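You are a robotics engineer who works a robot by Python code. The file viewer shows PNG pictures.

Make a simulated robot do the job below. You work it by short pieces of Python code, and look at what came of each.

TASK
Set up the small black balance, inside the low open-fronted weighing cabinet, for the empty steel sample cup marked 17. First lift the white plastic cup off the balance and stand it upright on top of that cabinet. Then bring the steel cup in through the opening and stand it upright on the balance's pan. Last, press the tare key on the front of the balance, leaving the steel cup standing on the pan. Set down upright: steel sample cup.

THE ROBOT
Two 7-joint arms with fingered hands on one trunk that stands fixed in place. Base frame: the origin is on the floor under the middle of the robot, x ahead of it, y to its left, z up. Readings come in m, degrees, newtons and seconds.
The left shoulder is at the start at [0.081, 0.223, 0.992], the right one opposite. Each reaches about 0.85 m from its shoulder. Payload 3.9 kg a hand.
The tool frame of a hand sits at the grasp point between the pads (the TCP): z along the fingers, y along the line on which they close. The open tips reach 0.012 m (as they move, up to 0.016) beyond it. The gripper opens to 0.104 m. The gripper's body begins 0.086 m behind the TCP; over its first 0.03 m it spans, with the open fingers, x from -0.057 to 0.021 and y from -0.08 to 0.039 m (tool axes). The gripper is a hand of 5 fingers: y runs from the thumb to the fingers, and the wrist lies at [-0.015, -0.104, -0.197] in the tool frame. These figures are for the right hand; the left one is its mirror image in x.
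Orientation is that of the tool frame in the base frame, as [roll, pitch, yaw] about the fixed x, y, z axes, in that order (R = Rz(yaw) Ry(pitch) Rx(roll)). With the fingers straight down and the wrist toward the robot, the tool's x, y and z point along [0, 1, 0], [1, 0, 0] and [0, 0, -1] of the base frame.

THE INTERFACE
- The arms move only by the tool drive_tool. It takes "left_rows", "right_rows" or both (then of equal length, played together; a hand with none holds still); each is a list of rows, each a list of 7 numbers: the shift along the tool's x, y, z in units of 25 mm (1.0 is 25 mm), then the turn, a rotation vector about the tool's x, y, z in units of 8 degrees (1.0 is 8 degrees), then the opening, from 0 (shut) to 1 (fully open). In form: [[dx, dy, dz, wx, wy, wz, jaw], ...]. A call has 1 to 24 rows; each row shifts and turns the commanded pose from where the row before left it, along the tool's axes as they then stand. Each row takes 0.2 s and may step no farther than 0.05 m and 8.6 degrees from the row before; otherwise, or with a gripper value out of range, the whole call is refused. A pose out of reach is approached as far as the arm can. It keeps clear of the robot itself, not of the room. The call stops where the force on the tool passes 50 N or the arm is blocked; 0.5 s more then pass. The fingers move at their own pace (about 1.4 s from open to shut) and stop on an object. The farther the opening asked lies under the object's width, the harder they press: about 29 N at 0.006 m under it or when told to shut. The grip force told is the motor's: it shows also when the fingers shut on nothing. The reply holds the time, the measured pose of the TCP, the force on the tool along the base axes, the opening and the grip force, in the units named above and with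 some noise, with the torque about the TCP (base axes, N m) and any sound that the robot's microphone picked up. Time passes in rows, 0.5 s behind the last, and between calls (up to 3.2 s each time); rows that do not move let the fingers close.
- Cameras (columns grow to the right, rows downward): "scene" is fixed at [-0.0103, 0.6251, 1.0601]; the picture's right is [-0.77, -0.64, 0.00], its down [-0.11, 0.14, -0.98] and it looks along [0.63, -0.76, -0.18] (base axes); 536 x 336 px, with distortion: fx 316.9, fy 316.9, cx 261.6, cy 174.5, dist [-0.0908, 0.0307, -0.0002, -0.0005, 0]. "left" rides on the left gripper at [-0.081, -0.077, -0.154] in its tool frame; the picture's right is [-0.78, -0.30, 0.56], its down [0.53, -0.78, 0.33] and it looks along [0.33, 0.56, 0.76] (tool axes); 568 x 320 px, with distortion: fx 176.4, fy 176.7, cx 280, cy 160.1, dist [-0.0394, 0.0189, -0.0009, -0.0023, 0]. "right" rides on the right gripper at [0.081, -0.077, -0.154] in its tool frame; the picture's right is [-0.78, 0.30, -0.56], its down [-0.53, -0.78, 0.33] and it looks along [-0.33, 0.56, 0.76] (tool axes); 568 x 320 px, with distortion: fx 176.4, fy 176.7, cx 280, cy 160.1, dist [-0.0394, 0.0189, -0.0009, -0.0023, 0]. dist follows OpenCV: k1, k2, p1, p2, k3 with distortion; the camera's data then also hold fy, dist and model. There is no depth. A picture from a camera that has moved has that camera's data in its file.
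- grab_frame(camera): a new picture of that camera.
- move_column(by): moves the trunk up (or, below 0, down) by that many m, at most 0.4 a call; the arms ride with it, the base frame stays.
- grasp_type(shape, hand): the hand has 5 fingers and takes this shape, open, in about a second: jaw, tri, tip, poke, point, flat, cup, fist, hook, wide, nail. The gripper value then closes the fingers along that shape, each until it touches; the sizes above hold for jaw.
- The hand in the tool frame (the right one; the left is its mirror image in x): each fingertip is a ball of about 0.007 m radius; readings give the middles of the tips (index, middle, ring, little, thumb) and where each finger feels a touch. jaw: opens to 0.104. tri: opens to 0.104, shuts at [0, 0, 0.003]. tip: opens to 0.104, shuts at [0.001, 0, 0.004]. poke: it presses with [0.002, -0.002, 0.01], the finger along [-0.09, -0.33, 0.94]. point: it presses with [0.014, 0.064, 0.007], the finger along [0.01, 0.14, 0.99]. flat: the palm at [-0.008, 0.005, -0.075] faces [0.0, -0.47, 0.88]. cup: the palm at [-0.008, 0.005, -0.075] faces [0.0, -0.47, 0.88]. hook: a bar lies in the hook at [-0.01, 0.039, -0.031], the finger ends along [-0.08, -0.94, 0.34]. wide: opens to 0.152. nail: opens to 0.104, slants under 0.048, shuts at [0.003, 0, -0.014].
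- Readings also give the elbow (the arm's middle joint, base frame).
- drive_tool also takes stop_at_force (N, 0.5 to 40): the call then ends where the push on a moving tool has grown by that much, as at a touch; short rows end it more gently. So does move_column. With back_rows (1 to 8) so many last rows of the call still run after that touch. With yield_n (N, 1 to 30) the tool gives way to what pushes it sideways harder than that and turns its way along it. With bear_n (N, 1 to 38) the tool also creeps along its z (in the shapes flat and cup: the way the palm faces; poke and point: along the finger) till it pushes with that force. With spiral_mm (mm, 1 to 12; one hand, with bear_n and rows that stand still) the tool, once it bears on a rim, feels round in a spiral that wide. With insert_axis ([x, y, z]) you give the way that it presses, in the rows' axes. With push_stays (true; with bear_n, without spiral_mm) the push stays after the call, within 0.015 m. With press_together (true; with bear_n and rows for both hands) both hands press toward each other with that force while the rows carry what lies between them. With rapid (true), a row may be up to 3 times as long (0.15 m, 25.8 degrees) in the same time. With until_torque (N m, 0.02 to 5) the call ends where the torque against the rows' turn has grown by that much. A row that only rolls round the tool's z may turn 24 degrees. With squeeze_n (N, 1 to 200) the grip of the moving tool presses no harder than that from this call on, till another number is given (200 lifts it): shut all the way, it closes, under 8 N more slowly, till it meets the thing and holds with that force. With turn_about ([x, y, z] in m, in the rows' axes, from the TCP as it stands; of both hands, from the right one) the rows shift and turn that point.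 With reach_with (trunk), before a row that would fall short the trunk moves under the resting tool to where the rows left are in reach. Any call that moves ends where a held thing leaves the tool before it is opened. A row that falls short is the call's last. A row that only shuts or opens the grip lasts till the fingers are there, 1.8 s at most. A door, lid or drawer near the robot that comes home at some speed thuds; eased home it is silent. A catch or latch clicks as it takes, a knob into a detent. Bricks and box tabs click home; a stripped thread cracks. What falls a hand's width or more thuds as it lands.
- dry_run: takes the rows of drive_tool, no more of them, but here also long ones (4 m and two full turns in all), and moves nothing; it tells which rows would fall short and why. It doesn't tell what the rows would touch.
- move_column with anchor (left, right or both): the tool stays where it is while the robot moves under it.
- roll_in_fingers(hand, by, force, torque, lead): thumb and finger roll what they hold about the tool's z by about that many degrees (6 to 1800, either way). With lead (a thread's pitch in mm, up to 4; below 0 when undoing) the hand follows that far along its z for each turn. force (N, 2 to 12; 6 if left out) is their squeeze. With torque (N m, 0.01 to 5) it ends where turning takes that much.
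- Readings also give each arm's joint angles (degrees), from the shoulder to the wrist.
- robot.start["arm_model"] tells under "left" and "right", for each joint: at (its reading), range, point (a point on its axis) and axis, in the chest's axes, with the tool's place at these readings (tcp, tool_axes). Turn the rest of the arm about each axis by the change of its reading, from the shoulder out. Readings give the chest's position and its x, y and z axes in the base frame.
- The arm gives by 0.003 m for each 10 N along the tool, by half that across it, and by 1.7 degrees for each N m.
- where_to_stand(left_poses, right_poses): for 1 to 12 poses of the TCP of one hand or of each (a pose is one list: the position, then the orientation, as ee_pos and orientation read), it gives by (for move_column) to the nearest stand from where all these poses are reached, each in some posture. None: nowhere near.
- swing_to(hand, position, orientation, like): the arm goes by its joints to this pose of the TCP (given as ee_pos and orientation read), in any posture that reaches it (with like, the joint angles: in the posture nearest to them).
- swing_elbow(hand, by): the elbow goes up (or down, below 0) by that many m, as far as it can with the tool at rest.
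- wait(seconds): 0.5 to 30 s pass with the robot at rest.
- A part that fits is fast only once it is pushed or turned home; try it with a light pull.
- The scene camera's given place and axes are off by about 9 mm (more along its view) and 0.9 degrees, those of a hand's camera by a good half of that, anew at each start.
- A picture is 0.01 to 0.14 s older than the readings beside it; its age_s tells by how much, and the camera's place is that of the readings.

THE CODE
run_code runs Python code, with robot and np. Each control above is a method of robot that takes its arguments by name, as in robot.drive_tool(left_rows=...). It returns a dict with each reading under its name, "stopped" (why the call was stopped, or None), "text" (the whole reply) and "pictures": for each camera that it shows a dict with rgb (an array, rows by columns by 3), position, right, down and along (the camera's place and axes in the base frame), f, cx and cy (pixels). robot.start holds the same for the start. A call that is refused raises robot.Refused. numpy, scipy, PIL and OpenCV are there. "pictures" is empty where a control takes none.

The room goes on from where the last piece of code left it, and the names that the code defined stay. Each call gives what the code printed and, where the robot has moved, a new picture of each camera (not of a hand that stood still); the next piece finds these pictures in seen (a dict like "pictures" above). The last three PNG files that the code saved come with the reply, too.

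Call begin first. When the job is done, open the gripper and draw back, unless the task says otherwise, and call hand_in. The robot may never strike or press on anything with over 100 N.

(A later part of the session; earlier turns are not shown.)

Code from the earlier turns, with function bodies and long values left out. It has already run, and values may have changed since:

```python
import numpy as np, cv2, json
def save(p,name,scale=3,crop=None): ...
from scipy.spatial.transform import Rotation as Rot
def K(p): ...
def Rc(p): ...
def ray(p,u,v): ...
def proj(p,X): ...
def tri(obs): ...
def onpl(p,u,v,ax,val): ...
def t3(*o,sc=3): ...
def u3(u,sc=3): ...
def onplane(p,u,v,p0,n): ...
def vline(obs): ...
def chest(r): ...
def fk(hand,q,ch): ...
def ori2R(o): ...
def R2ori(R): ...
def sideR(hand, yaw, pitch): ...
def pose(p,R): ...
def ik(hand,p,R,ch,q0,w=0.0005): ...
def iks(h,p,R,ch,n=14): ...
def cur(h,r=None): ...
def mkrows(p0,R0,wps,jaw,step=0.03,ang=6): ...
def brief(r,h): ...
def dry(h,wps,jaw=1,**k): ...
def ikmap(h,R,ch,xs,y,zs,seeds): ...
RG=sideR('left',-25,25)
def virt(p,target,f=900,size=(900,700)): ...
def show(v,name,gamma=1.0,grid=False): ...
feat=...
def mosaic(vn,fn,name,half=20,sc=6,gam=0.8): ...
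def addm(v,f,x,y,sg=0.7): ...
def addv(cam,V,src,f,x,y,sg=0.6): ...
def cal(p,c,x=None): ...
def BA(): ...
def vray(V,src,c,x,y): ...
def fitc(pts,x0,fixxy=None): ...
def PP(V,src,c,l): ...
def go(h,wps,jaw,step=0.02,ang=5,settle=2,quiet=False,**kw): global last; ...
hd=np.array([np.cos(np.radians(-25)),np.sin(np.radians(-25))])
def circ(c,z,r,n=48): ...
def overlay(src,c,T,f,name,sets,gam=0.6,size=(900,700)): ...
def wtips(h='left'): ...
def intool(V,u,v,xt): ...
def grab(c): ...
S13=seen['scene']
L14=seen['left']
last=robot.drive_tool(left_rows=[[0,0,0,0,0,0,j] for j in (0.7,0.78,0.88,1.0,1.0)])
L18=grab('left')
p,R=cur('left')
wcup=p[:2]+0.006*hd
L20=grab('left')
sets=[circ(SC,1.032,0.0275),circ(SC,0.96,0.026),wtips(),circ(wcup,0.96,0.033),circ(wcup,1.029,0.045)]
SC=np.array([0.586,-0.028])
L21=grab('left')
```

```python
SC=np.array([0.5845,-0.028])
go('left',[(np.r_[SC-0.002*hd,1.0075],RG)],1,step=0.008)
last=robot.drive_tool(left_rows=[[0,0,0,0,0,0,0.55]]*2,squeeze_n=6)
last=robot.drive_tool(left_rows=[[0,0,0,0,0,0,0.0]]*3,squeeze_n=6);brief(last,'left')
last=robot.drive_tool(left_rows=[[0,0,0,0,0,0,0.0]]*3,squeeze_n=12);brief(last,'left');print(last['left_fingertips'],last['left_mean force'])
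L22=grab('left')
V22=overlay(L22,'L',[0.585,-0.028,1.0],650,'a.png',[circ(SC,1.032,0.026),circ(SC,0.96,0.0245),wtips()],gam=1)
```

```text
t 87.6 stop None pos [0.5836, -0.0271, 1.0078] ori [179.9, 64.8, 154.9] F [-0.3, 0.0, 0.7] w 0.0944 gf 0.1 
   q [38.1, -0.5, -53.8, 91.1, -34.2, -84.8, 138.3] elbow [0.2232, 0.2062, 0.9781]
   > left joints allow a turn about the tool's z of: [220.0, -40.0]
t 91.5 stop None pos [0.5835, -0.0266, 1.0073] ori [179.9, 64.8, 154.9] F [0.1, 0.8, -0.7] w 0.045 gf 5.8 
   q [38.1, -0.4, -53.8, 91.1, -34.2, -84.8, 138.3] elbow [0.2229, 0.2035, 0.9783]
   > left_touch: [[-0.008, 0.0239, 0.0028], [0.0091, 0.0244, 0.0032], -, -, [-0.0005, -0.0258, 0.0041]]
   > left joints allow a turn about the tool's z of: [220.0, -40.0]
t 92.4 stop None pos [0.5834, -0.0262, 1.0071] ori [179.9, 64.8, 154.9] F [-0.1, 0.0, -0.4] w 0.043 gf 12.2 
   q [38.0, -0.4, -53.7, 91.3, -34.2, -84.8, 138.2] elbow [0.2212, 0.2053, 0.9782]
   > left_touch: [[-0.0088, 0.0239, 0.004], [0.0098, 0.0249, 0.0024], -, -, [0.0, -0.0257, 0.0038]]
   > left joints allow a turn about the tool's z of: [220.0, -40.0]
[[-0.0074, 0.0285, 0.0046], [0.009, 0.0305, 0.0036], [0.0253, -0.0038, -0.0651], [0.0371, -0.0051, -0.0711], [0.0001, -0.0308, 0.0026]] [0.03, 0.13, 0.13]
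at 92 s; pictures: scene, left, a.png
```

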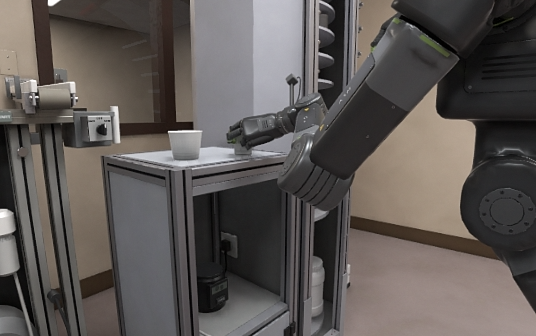

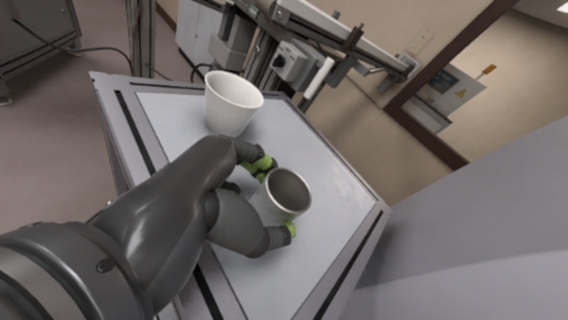

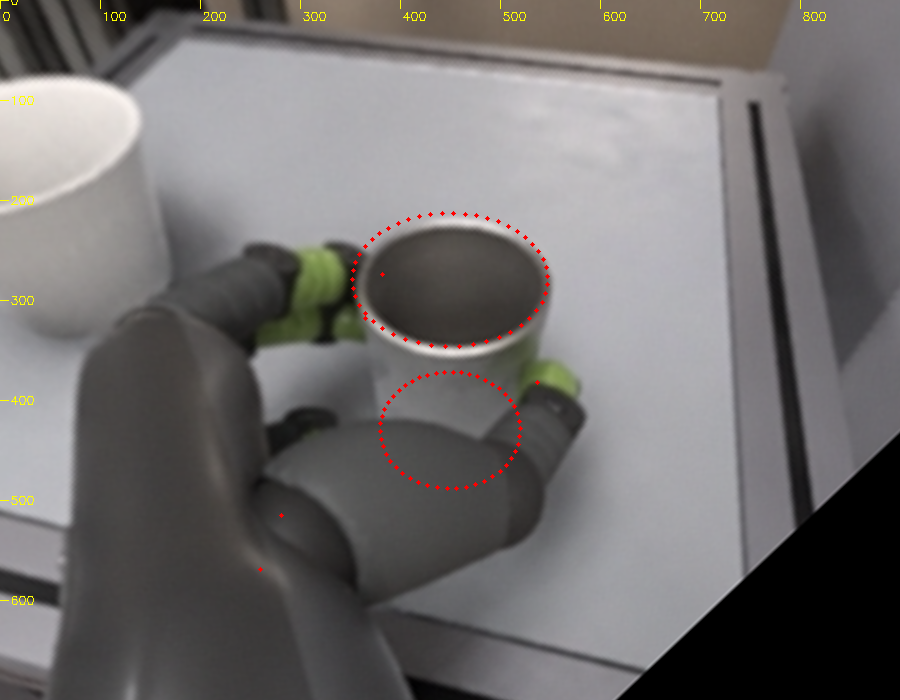

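```python
sp,sR=cur('left')
go('left',[(sp+[0,0,0.035],RG)],0,step=0.007,settle=4);print(last['left_mean force'])
S23=grab('scene');overlay(S23,'S',[0.585,-0.028,1.02],3000,'a.png',[],gam=1)
if last['left_width']>0.035:
    go('left',[([0.50,0.02,1.045],RG),([0.41,0.07,1.04],RG)],0,step=0.015)
    S24=grab('scene');overlay(S24,'S',cur('left')[0],2600,'b.png',[],gam=0.8)
    R24=grab('right');overlay(R24,'R',cur('left')[0],1500,'c.png',[],gam=0.8)
```

```text
t 94.3 stop None pos [0.5827, -0.0263, 1.0426] ori [-179.6, 65.1, 155.2] F [0.2, -0.3, -2.2] w 0.043 gf 11.4 
   q [40.0, -1.6, -51.7, 94.1, -33.0, -87.7, 134.1] elbow [0.2305, 0.1978, 0.9858]
   > left_touch: [[-0.0081, 0.0245, 0.0036], [0.0092, 0.0252, 0.0033], -, -, [-0.0007, -0.0261, 0.0042]]
   > left joints allow a turn about the tool's z of: [220.0, -40.0]
[0.27, -0.04, -1.69]
t 98.4 stop None pos [0.4097, 0.0701, 1.0388] ori [-179.8, 65.2, 155.0] F [0.2, 0.1, -1.5] w 0.043 gf 11.9 
   q [16.7, 13.0, -54.4, 135.3, -44.9, -100.1, 124.6] elbow [0.1109, 0.2828, 0.9197]
   > left_touch: [[-0.0075, 0.0244, 0.0036], [0.0101, 0.0242, 0.0027], -, -, [-0.0006, -0.0265, 0.0047]]
   > left joints allow a turn about the tool's z of: [200.0, -40.0]
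at 98 s; pictures: scene, left, a.png, b.png, c.png
```

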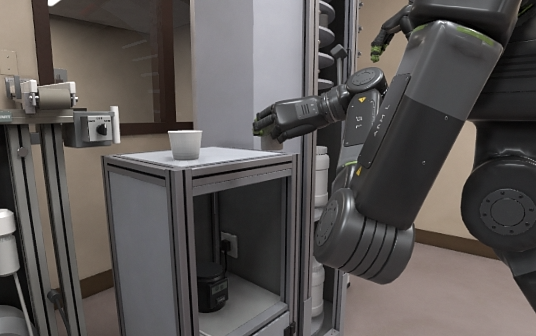

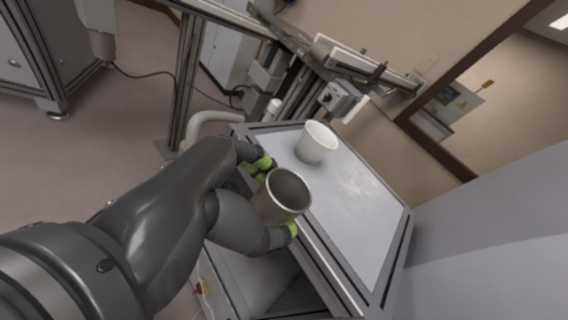

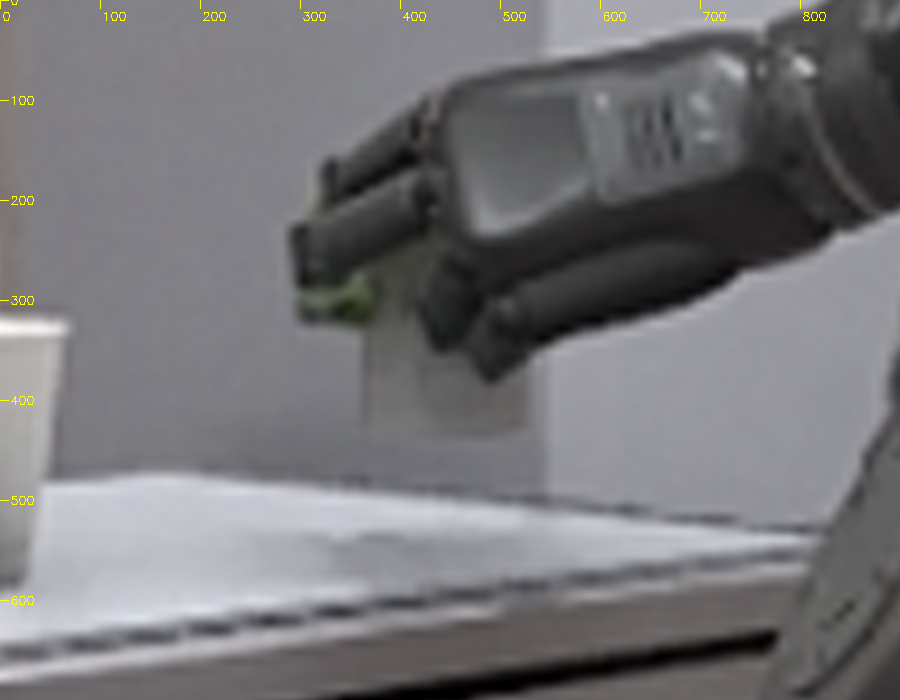

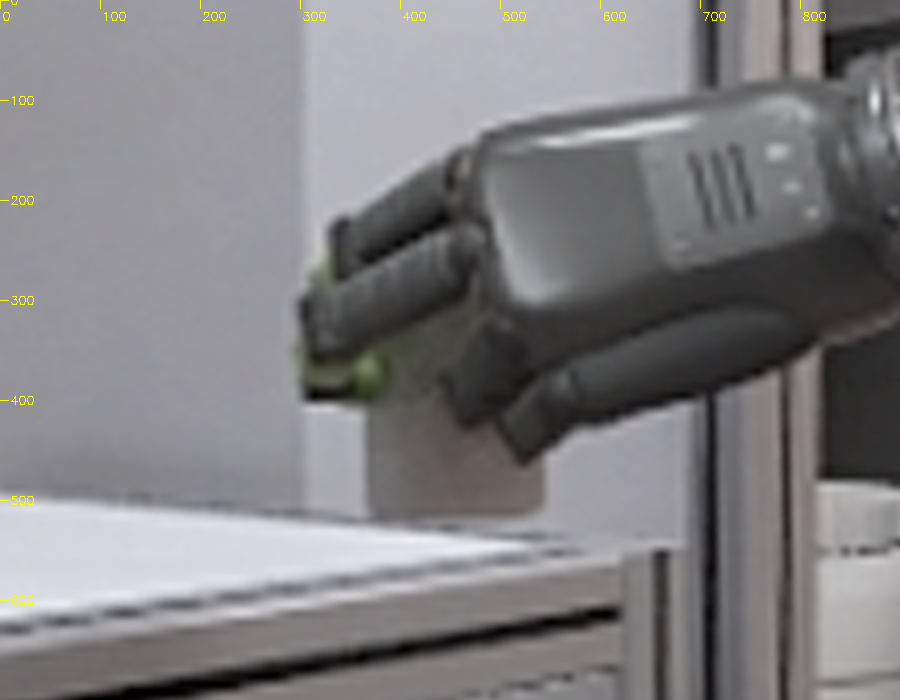

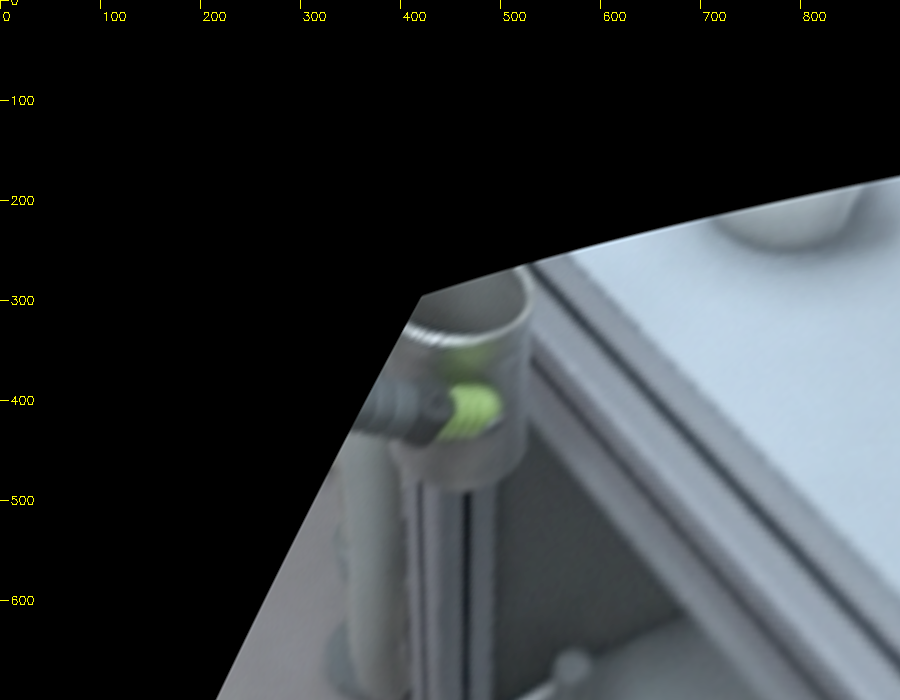

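```python
R_t=sideR('left',-85,25)
rows=mkrows(*cur('left'),[([0.40,-0.07,1.04],R_t)],0,0.02,4)
d=robot.dry_run(left_rows=rows);print(d['text'])
if 'every row is in reach' in d['text']:
    go('left',[([0.40,-0.07,1.04],R_t)],0,step=0.02,ang=4)
    R25=grab('right');overlay(R25,'R',cur('left')[0]+[0,0,-0.01],1500,'c.png',[],gam=0.9)
```

```text
every row is in reach
left fingertips at the last pose, as now bent (base frame): [[0.43, -0.075, 1.046], [0.429, -0.068, 1.031], [0.39, -0.001, 1.046], [0.387, 0.009, 1.037], [0.37, -0.076, 1.04]]
t 101.9 stop None pos [0.4012, -0.07, 1.0407] ori [179.8, 64.5, 95.0] F [-0.1, 0.3, -1.5] w 0.0431 gf 12.3 
   q [34.4, 29.0, -55.1, 127.6, 15.6, -53.5, 106.6] elbow [0.1851, 0.3692, 0.9912]
   > left_touch: [[-0.0084, 0.0241, 0.0033], [0.0091, 0.0246, 0.0036], -, -, [0.0001, -0.0257, 0.0041]]
   > left joints allow a turn about the tool's z of: [340.0, -100.0]
at 102 s; pictures: scene, left, c.png
```

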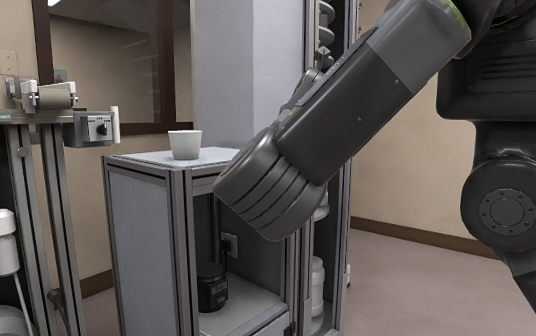

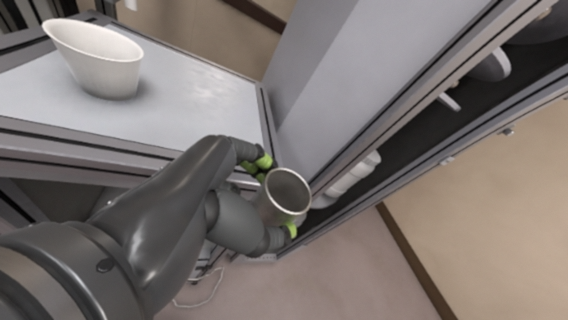

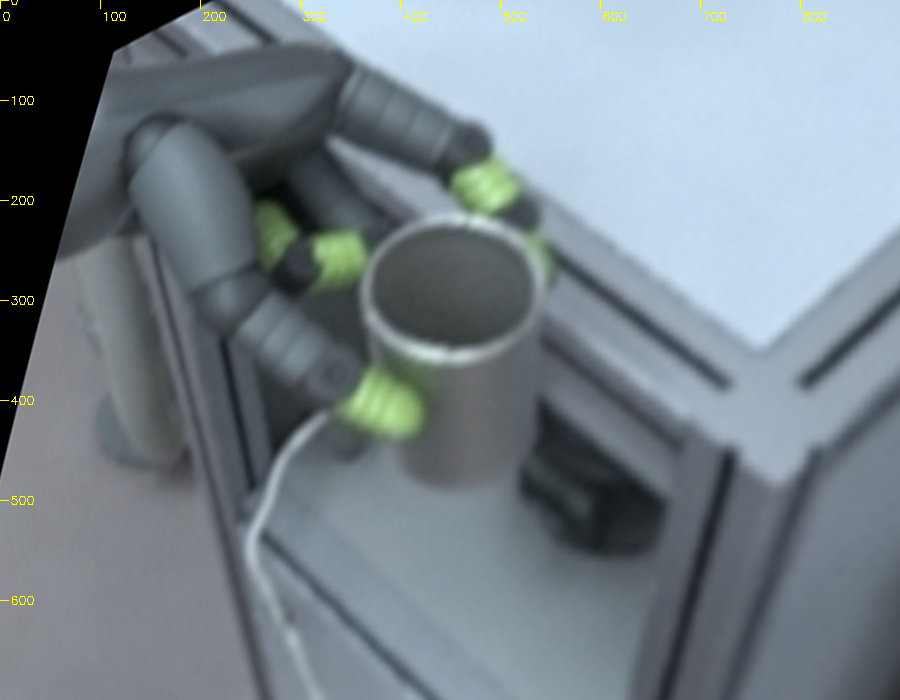

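```python
go('left',[([0.41,0.07,1.04],RG)],0,step=0.02,ang=4)
go('left',[([0.405,0.075,0.935],RG)],0,step=0.015)
last=robot.move_column(by=-0.22);brief(last,'left');print(last['chest position'],last['trunk travel left (down, up)'],last['right_ee_pos'])
PC=np.array([0.688,0.0345])
overlay(S13,'S',[0.68,0.04,0.58],3200,'a.png',[circ(PC,0.602,0.052)],gam=0.55);
```

```text
t 105.4 stop None pos [0.4098, 0.0698, 1.0413] ori [-179.1, 65.3, 155.8] F [-0.4, 1.1, -2.4] w 0.043 gf 11.5 
   q [16.7, 12.6, -54.0, 135.6, -44.7, -100.3, 124.0] elbow [0.1136, 0.2778, 0.9228]
   > left_touch: [[-0.0084, 0.0231, 0.0039], [0.0077, 0.0253, 0.0028], -, -, [0.0001, -0.0264, 0.0036]]
   > left joints allow a turn about the tool's z of: [200.0, -40.0]
t 107.7 stop None pos [0.4027, 0.0736, 0.9335] ori [180.0, 64.7, 154.8] F [0.1, -0.7, -1.8] w 0.0433 gf 11.8 
   q [7.6, 20.2, -57.7, 124.2, -49.8, -87.1, 142.1] elbow [0.0608, 0.323, 0.9188]
   > left_touch: [[-0.0076, 0.0239, 0.0039], [0.0096, 0.0236, 0.0034], -, -, [-0.0009, -0.0266, 0.0039]]
   > left joints allow a turn about the tool's z of: [360.0, -80.0]
t 111.0 stop None pos [0.4053, 0.0745, 0.7123] ori [-179.8, 64.8, 155.0] F [0.6, 0.3, -1.6] w 0.0427 gf 11.8 
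   q [10.9, 19.6, -60.6, 133.5, -60.8, -89.3, 138.0] elbow [0.0708, 0.3173, 0.6787]
   > left_touch: [[-0.0085, 0.0243, 0.0042], [0.0085, 0.0246, 0.0035], -, -, [-0.0001, -0.025, 0.0041]]
[0.0411, -0.002, 1.0013] [-0.124, 0.267] [0.2698, -0.3308, 1.0222]
at 111 s; pictures: scene, right, left, a.png
```

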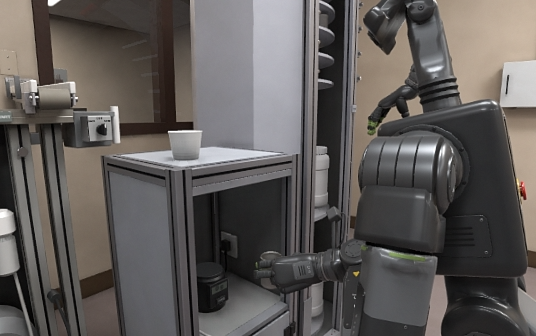

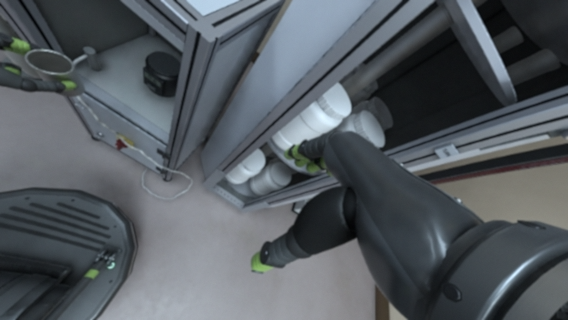

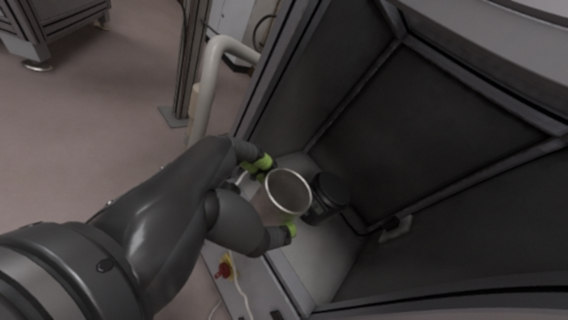

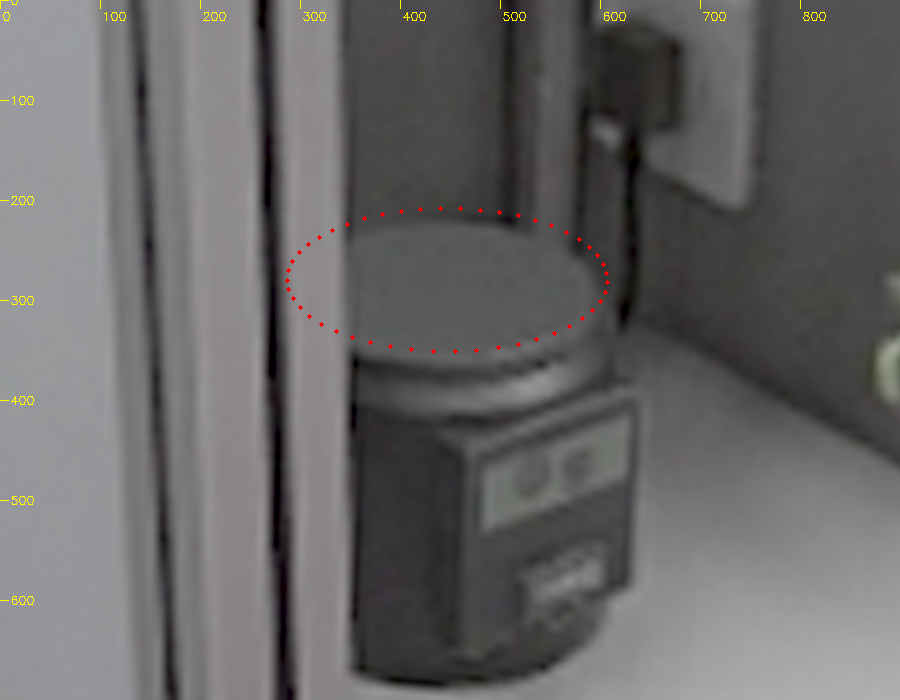

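```python
PC=np.array([0.688,0.035])
go('left',[([0.52,0.075,0.70],RG),([0.58,0.08,0.69],RG)],0,step=0.015)
L26=grab('left');overlay(L26,'L',[0.66,0.04,0.6],800,'a.png',[circ(PC,0.601,0.051)],gam=0.55)
go('left',[(np.r_[PC-0.002*hd,0.682],RG),(np.r_[PC-0.002*hd,0.668],RG)],0,step=0.012)
L27=grab('left');S27=grab('scene');d=cur('left')[0]-sp
sets=[circ(PC,0.601,0.051),circ(SC,0.96,0.0245)+d]
overlay(L27,'L',[0.68,0.04,0.63],700,'b.png',sets,gam=0.55);overlay(S27,'S',[0.68,0.04,0.62],3200,'c.png',sets,gam=0.55);
```

```text
t 114.6 stop None pos [0.579, 0.0819, 0.6904] ori [-179.7, 64.7, 155.1] F [1.0, 0.2, -0.9] w 0.0427 gf 11.9 
   q [30.1, 15.0, -46.9, 109.2, -40.4, -75.6, 138.8] elbow [0.1825, 0.2959, 0.6869]
   > left_touch: [[-0.0077, 0.025, 0.0044], [0.0094, 0.0239, 0.0033], -, -, [0.0005, -0.026, 0.0047]]
   > left joints allow a turn about the tool's z of: [230.0, -80.0]
t 117.5 stop None pos [0.6857, 0.0352, 0.6663] ori [179.5, 65.3, 155.1] F [0.3, 0.0, -1.6] w 0.0427 gf 11.8 
   q [44.0, 3.6, -46.8, 79.9, -40.8, -65.5, 145.7] elbow [0.2534, 0.2295, 0.7104]
   > left_touch: [[-0.0084, 0.0242, 0.004], [0.0097, 0.024, 0.003], -, -, [0.0002, -0.0262, 0.0043]]
   > left joints allow a turn about the tool's z of: [230.0, -110.0]
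at 118 s; pictures: scene, left, a.png, b.png, c.png
```

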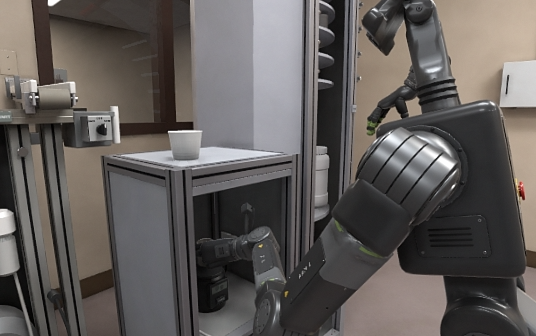

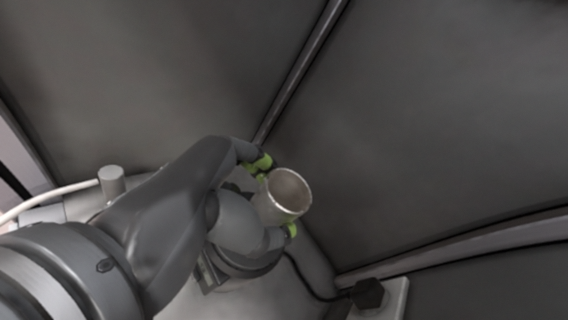

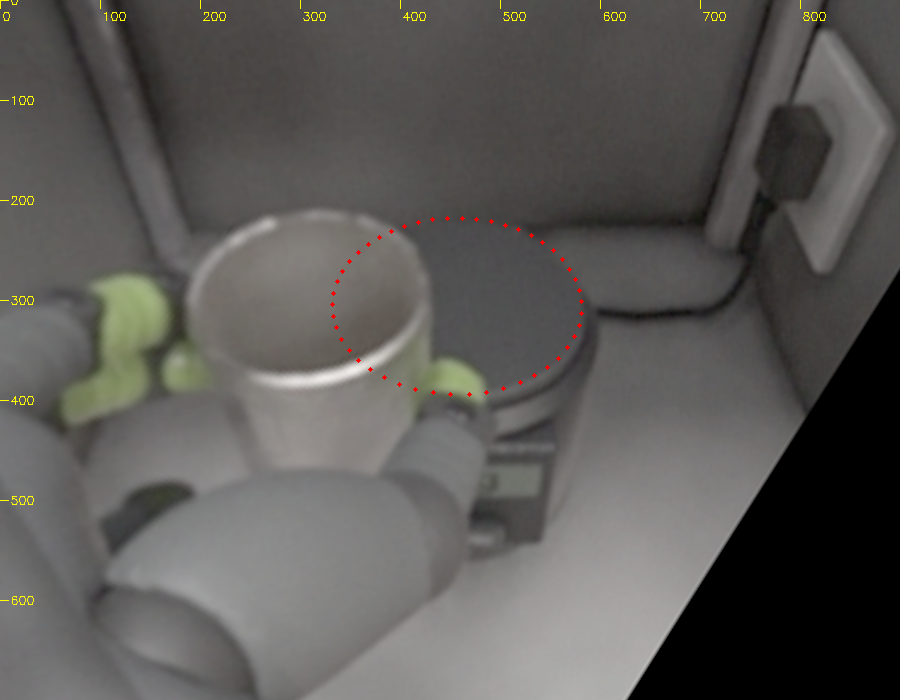

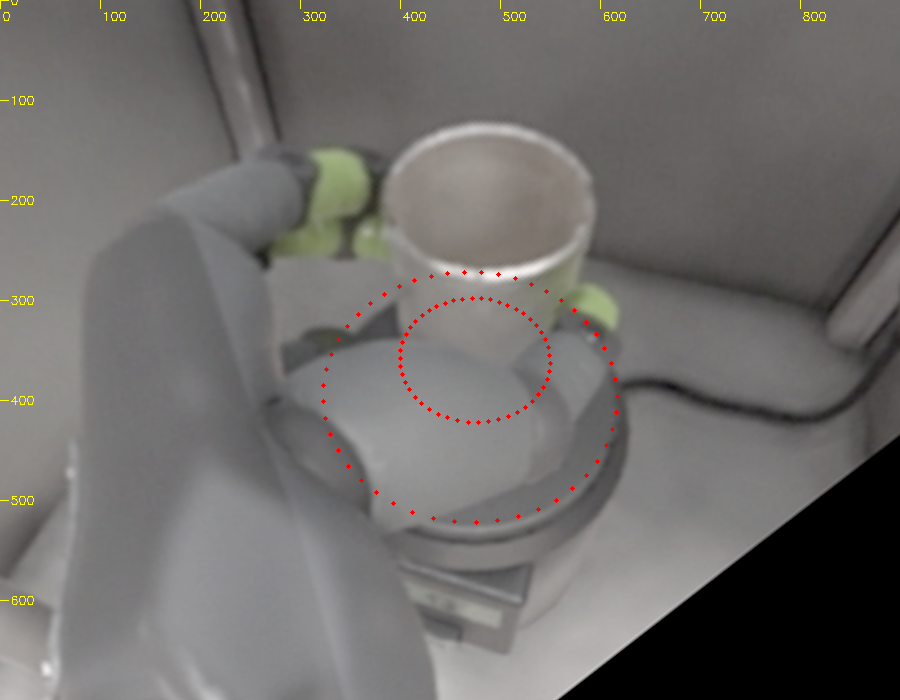

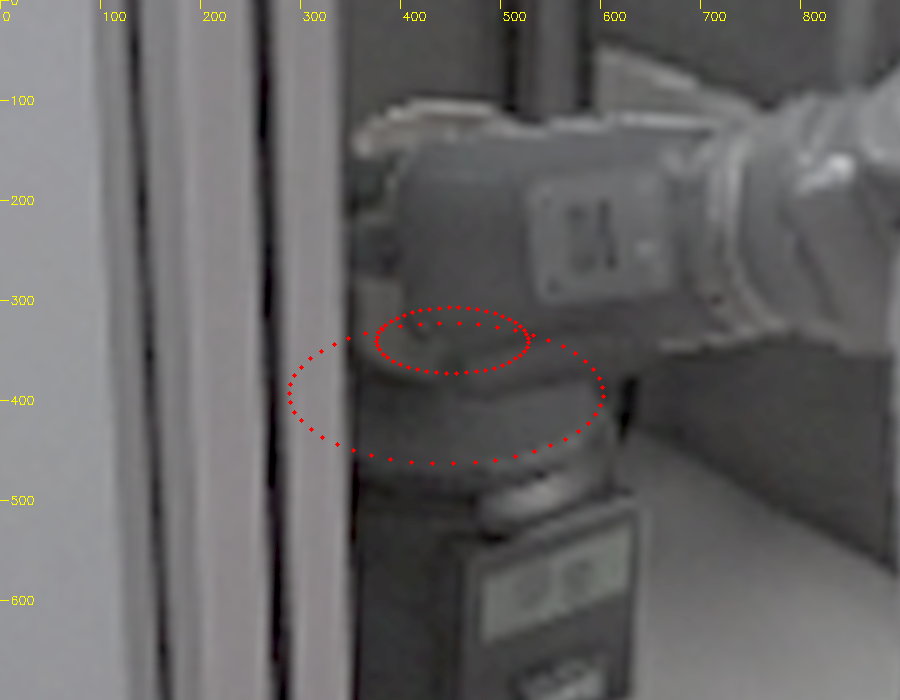

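```python
p,R=cur('left')
go('left',[([p[0]-0.001,p[1],0.657],None)],0,step=0.003,stop_at_force=2.5)
if not last['stopped']:
    p,R=cur('left')
    go('left',[(p+[0,0,-0.014],None)],0,step=0.0007,stop_at_force=2)
last=robot.wait(seconds=0.6);brief(last,'left');print(last['left_mean force'])
S28=grab('scene');overlay(S28,'S',[0.68,0.04,0.6],3200,'c.png',[],gam=0.55);
```

```text
t 118.9 stop None pos [0.6844, 0.0342, 0.6597] ori [179.8, 65.3, 155.1] F [-0.3, -0.4, -2.0] w 0.0427 gf 11.6 
   q [43.6, 3.4, -47.0, 78.9, -41.7, -64.8, 146.8] elbow [0.2544, 0.2291, 0.7116]
   > left_touch: [[-0.0076, 0.024, 0.0045], [0.0089, 0.0246, 0.0032], -, -, [0.0, -0.0259, 0.0038]]
   > left joints allow a turn about the tool's z of: [230.0, -110.0]
t 122.9 stop stopped in row 18 (left hand): the force on the tool changed by as much as was asked; the commanded pose now lies on the row's line, as far along as the tool got pos [0.684, 0.035, 0.6492] ori [179.8, 65.3, 155.1] F [0.2, 0.3, 0.9] w 0.0427 gf 12.1 
   q [43.3, 3.1, -47.0, 77.1, -42.7, -63.6, 148.2] elbow [0.2515, 0.2264, 0.7063]
   > left_touch: [[-0.0078, 0.0234, 0.0038], [0.0084, 0.0232, 0.0035], -, -, [-0.0016, -0.0262, 0.0039]]
   > left joints allow a turn about the tool's z of: [230.0, -110.0]
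   > stopped in row 18 (left hand): the force on the tool changed by as much as was asked; the commanded pose now lies on the row's line, as far along as the tool got
t 123.5 stop None pos [0.684, 0.0349, 0.6493] ori [179.8, 65.3, 155.1] F [-0.1, -0.6, -1.3] w 0.0425 gf 11.5 
   q [43.3, 3.1, -47.0, 77.1, -42.7, -63.6, 148.2] elbow [0.2515, 0.2264, 0.7063]
   > left_touch: [[-0.0074, 0.0243, 0.004], [0.0089, 0.0245, 0.0026], -, -, [0.0001, -0.0262, 0.0039]]
[0.55, -0.57, -1.5]
at 124 s; pictures: scene, left, c.png
```

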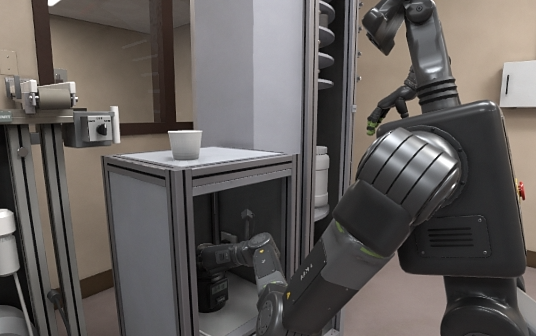

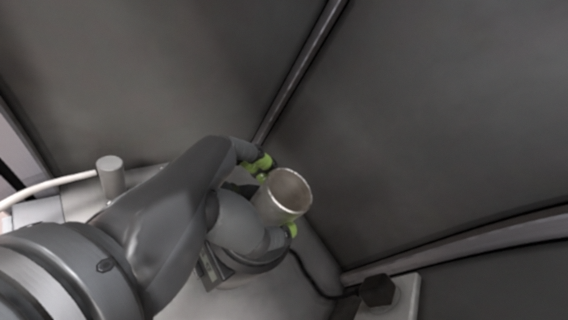

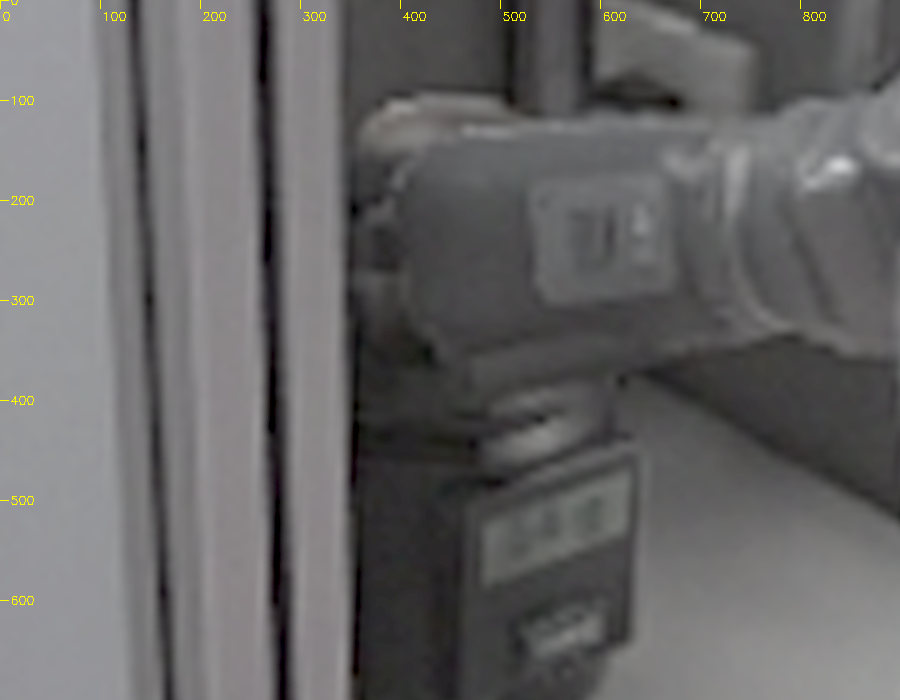

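```python
p,R=cur('left')
go('left',[(p+[0,0,-0.0005],None)],0,step=0.001,settle=4);print(last['left_mean force'])
last=robot.drive_tool(left_rows=[[0,0,0,0,0,0,j] for j in (0.47,0.55,0.7,0.85,1.0,1.0)]);brief(last,'left')
L29=grab('left');overlay(L29,'L',[0.68,0.04,0.63],700,'b.png',[circ(PC,0.601,0.051),circ(PC,0.673,0.026)],gam=0.55)
S29=grab('scene');overlay(S29,'S',[0.68,0.04,0.6],3200,'c.png',[],gam=0.55);
```

```text
t 124.8 stop None pos [0.6841, 0.0349, 0.6491] ori [-179.9, 65.3, 155.3] F [-0.4, -0.6, -1.7] w 0.0426 gf 12.0 
   q [43.3, 3.1, -47.0, 77.0, -42.7, -63.5, 148.3] elbow [0.2515, 0.2264, 0.7063]
   > left_touch: [[-0.0091, 0.0241, 0.0038], [0.0086, 0.0239, 0.0031], -, -, [-0.0005, -0.0261, 0.0034]]
   > left joints allow a turn about the tool's z of: [230.0, -110.0]
[-0.32, 0.28, -0.33]
t 132.2 stop None pos [0.6841, 0.0349, 0.6492] ori [179.7, 65.4, 155.1] F [-0.4, 0.7, -0.6] w 0.0969 gf 0.1 
   q [43.3, 3.1, -47.0, 77.0, -42.7, -63.5, 148.3] elbow [0.2515, 0.2264, 0.7063]
   > left joints allow a turn about the tool's z of: [230.0, -110.0]
at 133 s; pictures: scene, left, b.png, c.png
```

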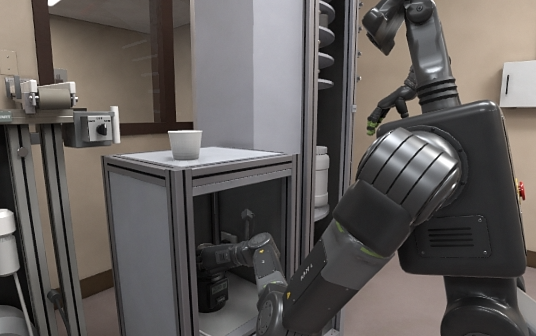

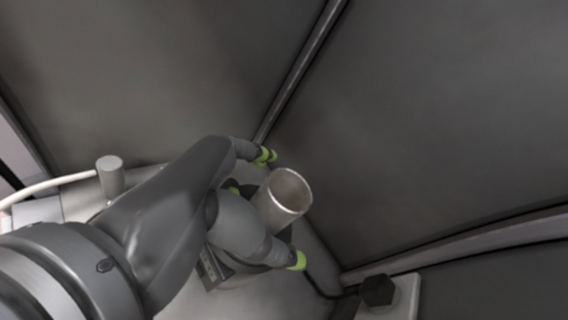

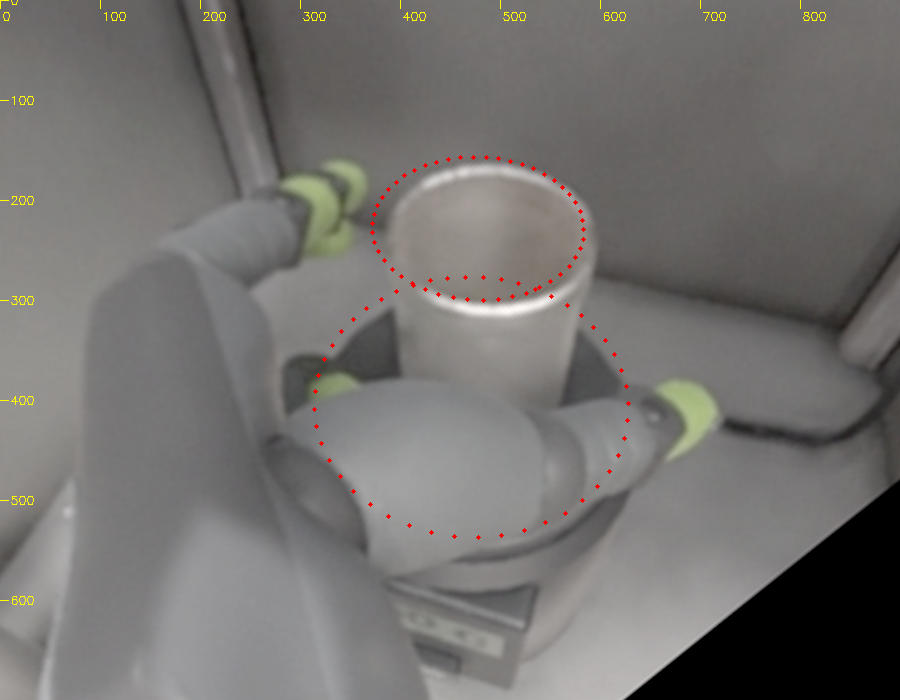

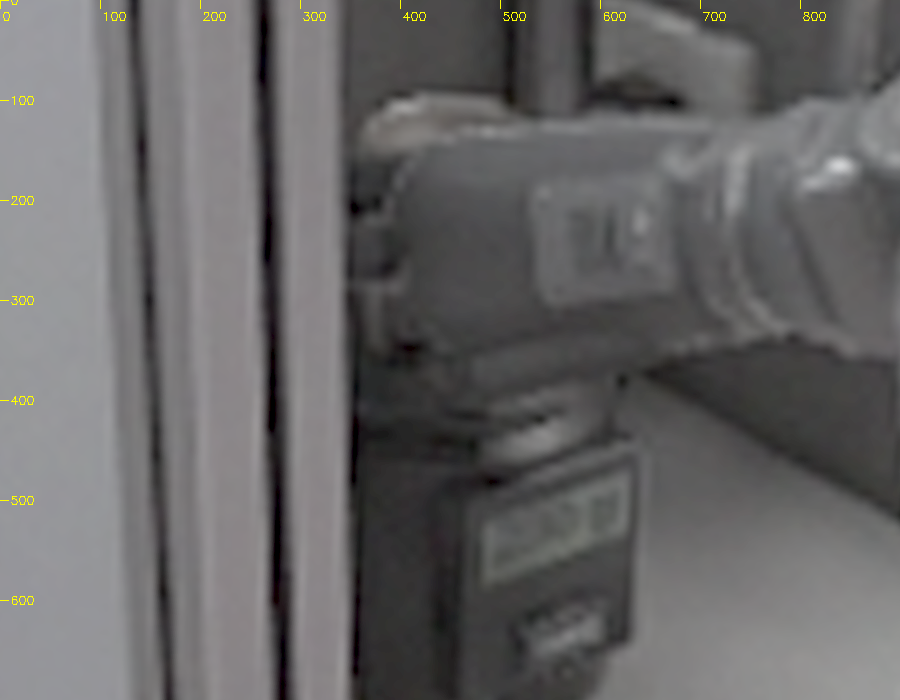

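```python
p,R=cur('left')
go('left',[(p+np.r_[-0.05*hd,0.004],RG),(p+np.r_[-0.11*hd,0.01],RG)],1,step=0.01)
go('left',[([0.52,0.08,0.64],RG)],1,step=0.015)
last=robot.grasp_type(shape='point',hand='left');print(last['left_fingertips'],last['left_width'])
L30=grab('left');S30=grab('scene')
V30=overlay(L30,'L',[0.63,0.04,0.57],1200,'b.png',[[feat['key']]],gam=0.55);VS30=overlay(S30,'S',[0.60,0.06,0.58],2400,'c.png',[[feat['key']],wtips()],gam=0.55);
```

```text
t 138.5 stop None pos [0.5846, 0.0818, 0.659] ori [-179.9, 64.5, 154.9] F [0.3, 0.6, -0.4] w 0.0969 gf 0.0 
   q [29.2, 14.8, -47.1, 103.8, -42.2, -71.5, 142.7] elbow [0.175, 0.2955, 0.687]
   > left joints allow a turn about the tool's z of: [230.0, -90.0]
t 140.3 stop None pos [0.5194, 0.0802, 0.6408] ori [-179.4, 64.8, 155.4] F [0.8, 0.7, 0.1] w 0.0969 gf 0.1 
   q [20.1, 17.0, -50.2, 110.4, -50.1, -73.4, 146.6] elbow [0.1284, 0.3053, 0.6748]
   > left joints allow a turn about the tool's z of: [360.0, -80.0]
[[-0.0135, 0.0677, -0.002], [0.0095, -0.0086, -0.0514], [0.0246, -0.0099, -0.0587], [0.0369, -0.0105, -0.0611], [-0.0194, 0.0337, -0.027]] 0.0
at 142 s; pictures: scene, left, b.png, c.png
```

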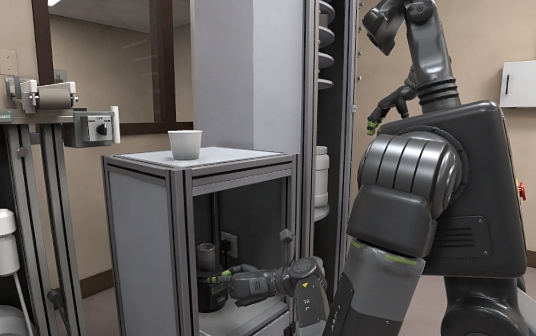

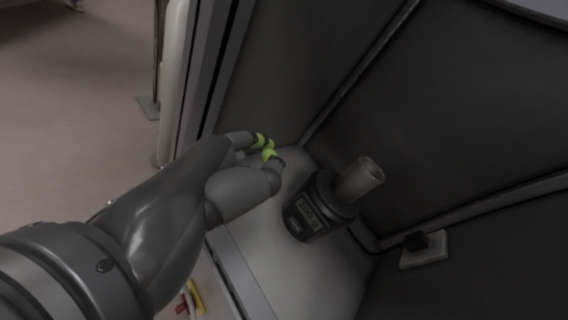

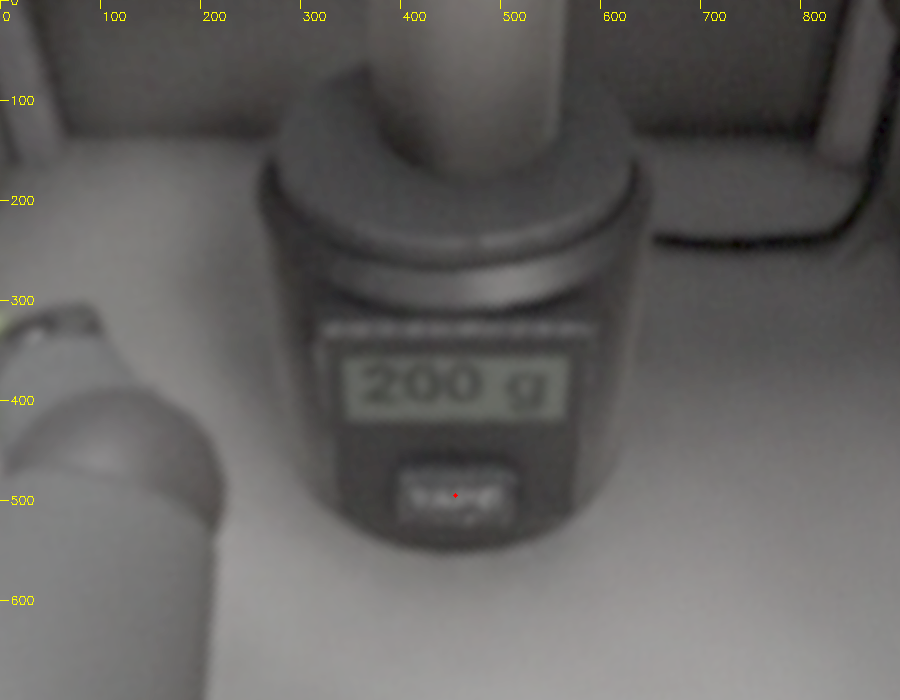

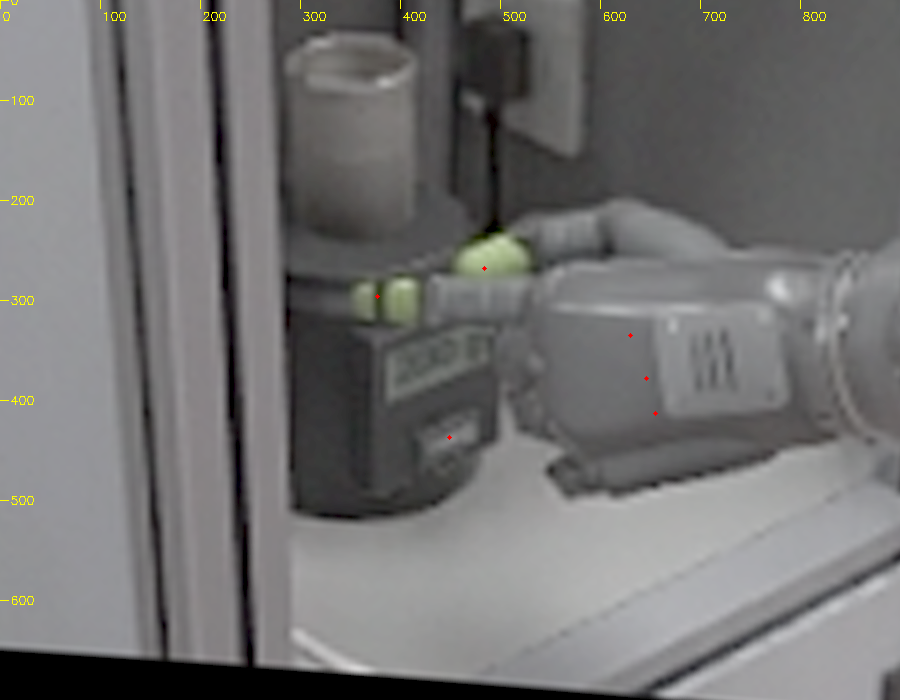

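```python
for x in (0.628,0.634): print('bal bottom',onpl(V30,450,551,0,x))
print('key tri',tri([(V30,455,497),(VS30,447,438)]))
for u,v in ((399,470),(512,470),(401,528),(510,528)): print('key corner',onpl(V30,u,v,0,0.624))
last=robot.wait(seconds=0.5);print(last['left_fingertips'])
tipT=np.array(last['left_fingertips'][0]);KEY=np.array([0.624,0.039,0.519]);nk=np.array([np.cos(np.radians(-3.5)),np.sin(np.radians(-3.5)),0])
hp=np.array([(0.058,0.03,-0.035),(0.058,0.04,-0.06),(0.058,0.02,-0.129),(0.058,-0.015,-0.035),(0.035,0.045,-0.025),(0.015,0.06,-0.025),(0.035,0.055,-0.07),(0.01,0.068,-0.07),(-0.014,0.075,-0.03),(-0.014,0.072,-0.07),(-0.019,0.034,-0.016),(-0.028,0.0,-0.03),(0.01,0.02,-0.02)])
ch=chest(last);q0=np.array(last['left_joint angles'])
for yaw,pit,rol in [(-15,40,0),(-15,45,0),(-15,35,-20),(-10,35,-35),(-10,30,-45),(-5,25,-60),(-5,20,-75),(-10,40,-25)]:
    R=sideR('left',yaw,pit)@Rot.from_euler('z',rol,degrees=True).as_matrix()
    tcp=KEY-0.007*nk-R@tipT;W=hp@R.T+tcp
    q,e=ik('left',tcp,R,ch,q0);pts=fk('left',q,ch)[2]
    print((yaw,pit,rol),'low',W[:,2].min().round(3),'fwd',((W-KEY)@nk).max().round(3),'finger',R@[-0.01,0.14,0.99],'q',q.round(),round(e,4),'wrist',pts[5],'elb',pts[3])
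```

```text
bal bottom [0.628  0.0401 0.4878]
bal bottom [0.634  0.0397 0.4803]
key tri (array([0.6246, 0.039 , 0.5174]), [0.0002, 0.0002])
key corner [0.624  0.0549 0.5305]
key corner [0.624  0.0226 0.5281]
key corner [0.624 0.055 0.505]
key corner [0.624  0.0223 0.5023]
[[-0.0144, 0.062, -0.0004], [0.0102, -0.0069, -0.0581], [0.0253, -0.0091, -0.063], [0.0369, -0.0096, -0.067], [-0.0176, 0.0298, -0.027]]
(-15, 40, 0) low 0.486 fwd -0.021 finger [ 0.775  -0.0627 -0.6287] q [ 37. -12. -50.  55. -51. -74. 157.] 0.0 wrist [ 0.41   -0.0774  0.6231] elb [0.2133 0.1391 0.7024]
(-15, 45, 0) low 0.492 fwd -0.02 finger [ 0.7192 -0.0478 -0.693 ] q [ 38. -13. -48.  56. -47. -76. 151.] 0.0 wrist [ 0.4194 -0.0799  0.6374] elb [0.2173 0.1355 0.7053]
(-15, 35, -20) low 0.492 fwd -0.017 finger [ 0.7969 -0.0738 -0.5994] q [ 38. -15. -43.  56. -46. -75. 167.] 0.0 wrist [ 0.4344 -0.084   0.656 ] elb [0.2192 0.1224 0.7106]
(-10, 35, -35) low 0.505 fwd -0.009 finger [ 0.7788 -0.0151 -0.6269] q [ 40. -21. -30.  55. -44. -76. 170.] 0.0071 wrist [ 0.471  -0.0824  0.6946] elb [0.2277 0.0957 0.726 ]
(-10, 30, -45) low 0.511 fwd -0.01 finger [ 0.8175 -0.0364 -0.5746] q [ 36. -21. -24.  63. -42. -73. 170.] 0.0153 wrist [ 0.4717 -0.0579  0.7091] elb [0.2115 0.0973 0.717 ]
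(-5, 25, -60) low 0.518 fwd -0.009 finger [ 0.8517  0.0044 -0.5237] q [ 34. -21. -16.  72. -33. -71. 170.] 0.0367 wrist [ 0.4819 -0.0135  0.7309] elb [0.2015 0.0998 0.7113]
(-5, 20, -75) low 0.517 fwd -0.012 finger [ 0.8856 -0.0314 -0.4632] q [ 31. -21. -10.  80. -23. -66. 170.] 0.0394 wrist [0.4774 0.0292 0.7338] elb [0.1846 0.1019 0.7038]
(-10, 40, -25) low 0.501 fwd -0.011 finger [ 0.7379  0.003  -0.6747] q [ 44. -20. -38.  48. -42. -80. 169.] 0.0 wrist [ 0.4678 -0.1     0.6791] elb [0.2441 0.0966 0.7354]
at 142 s; pictures: scene
```

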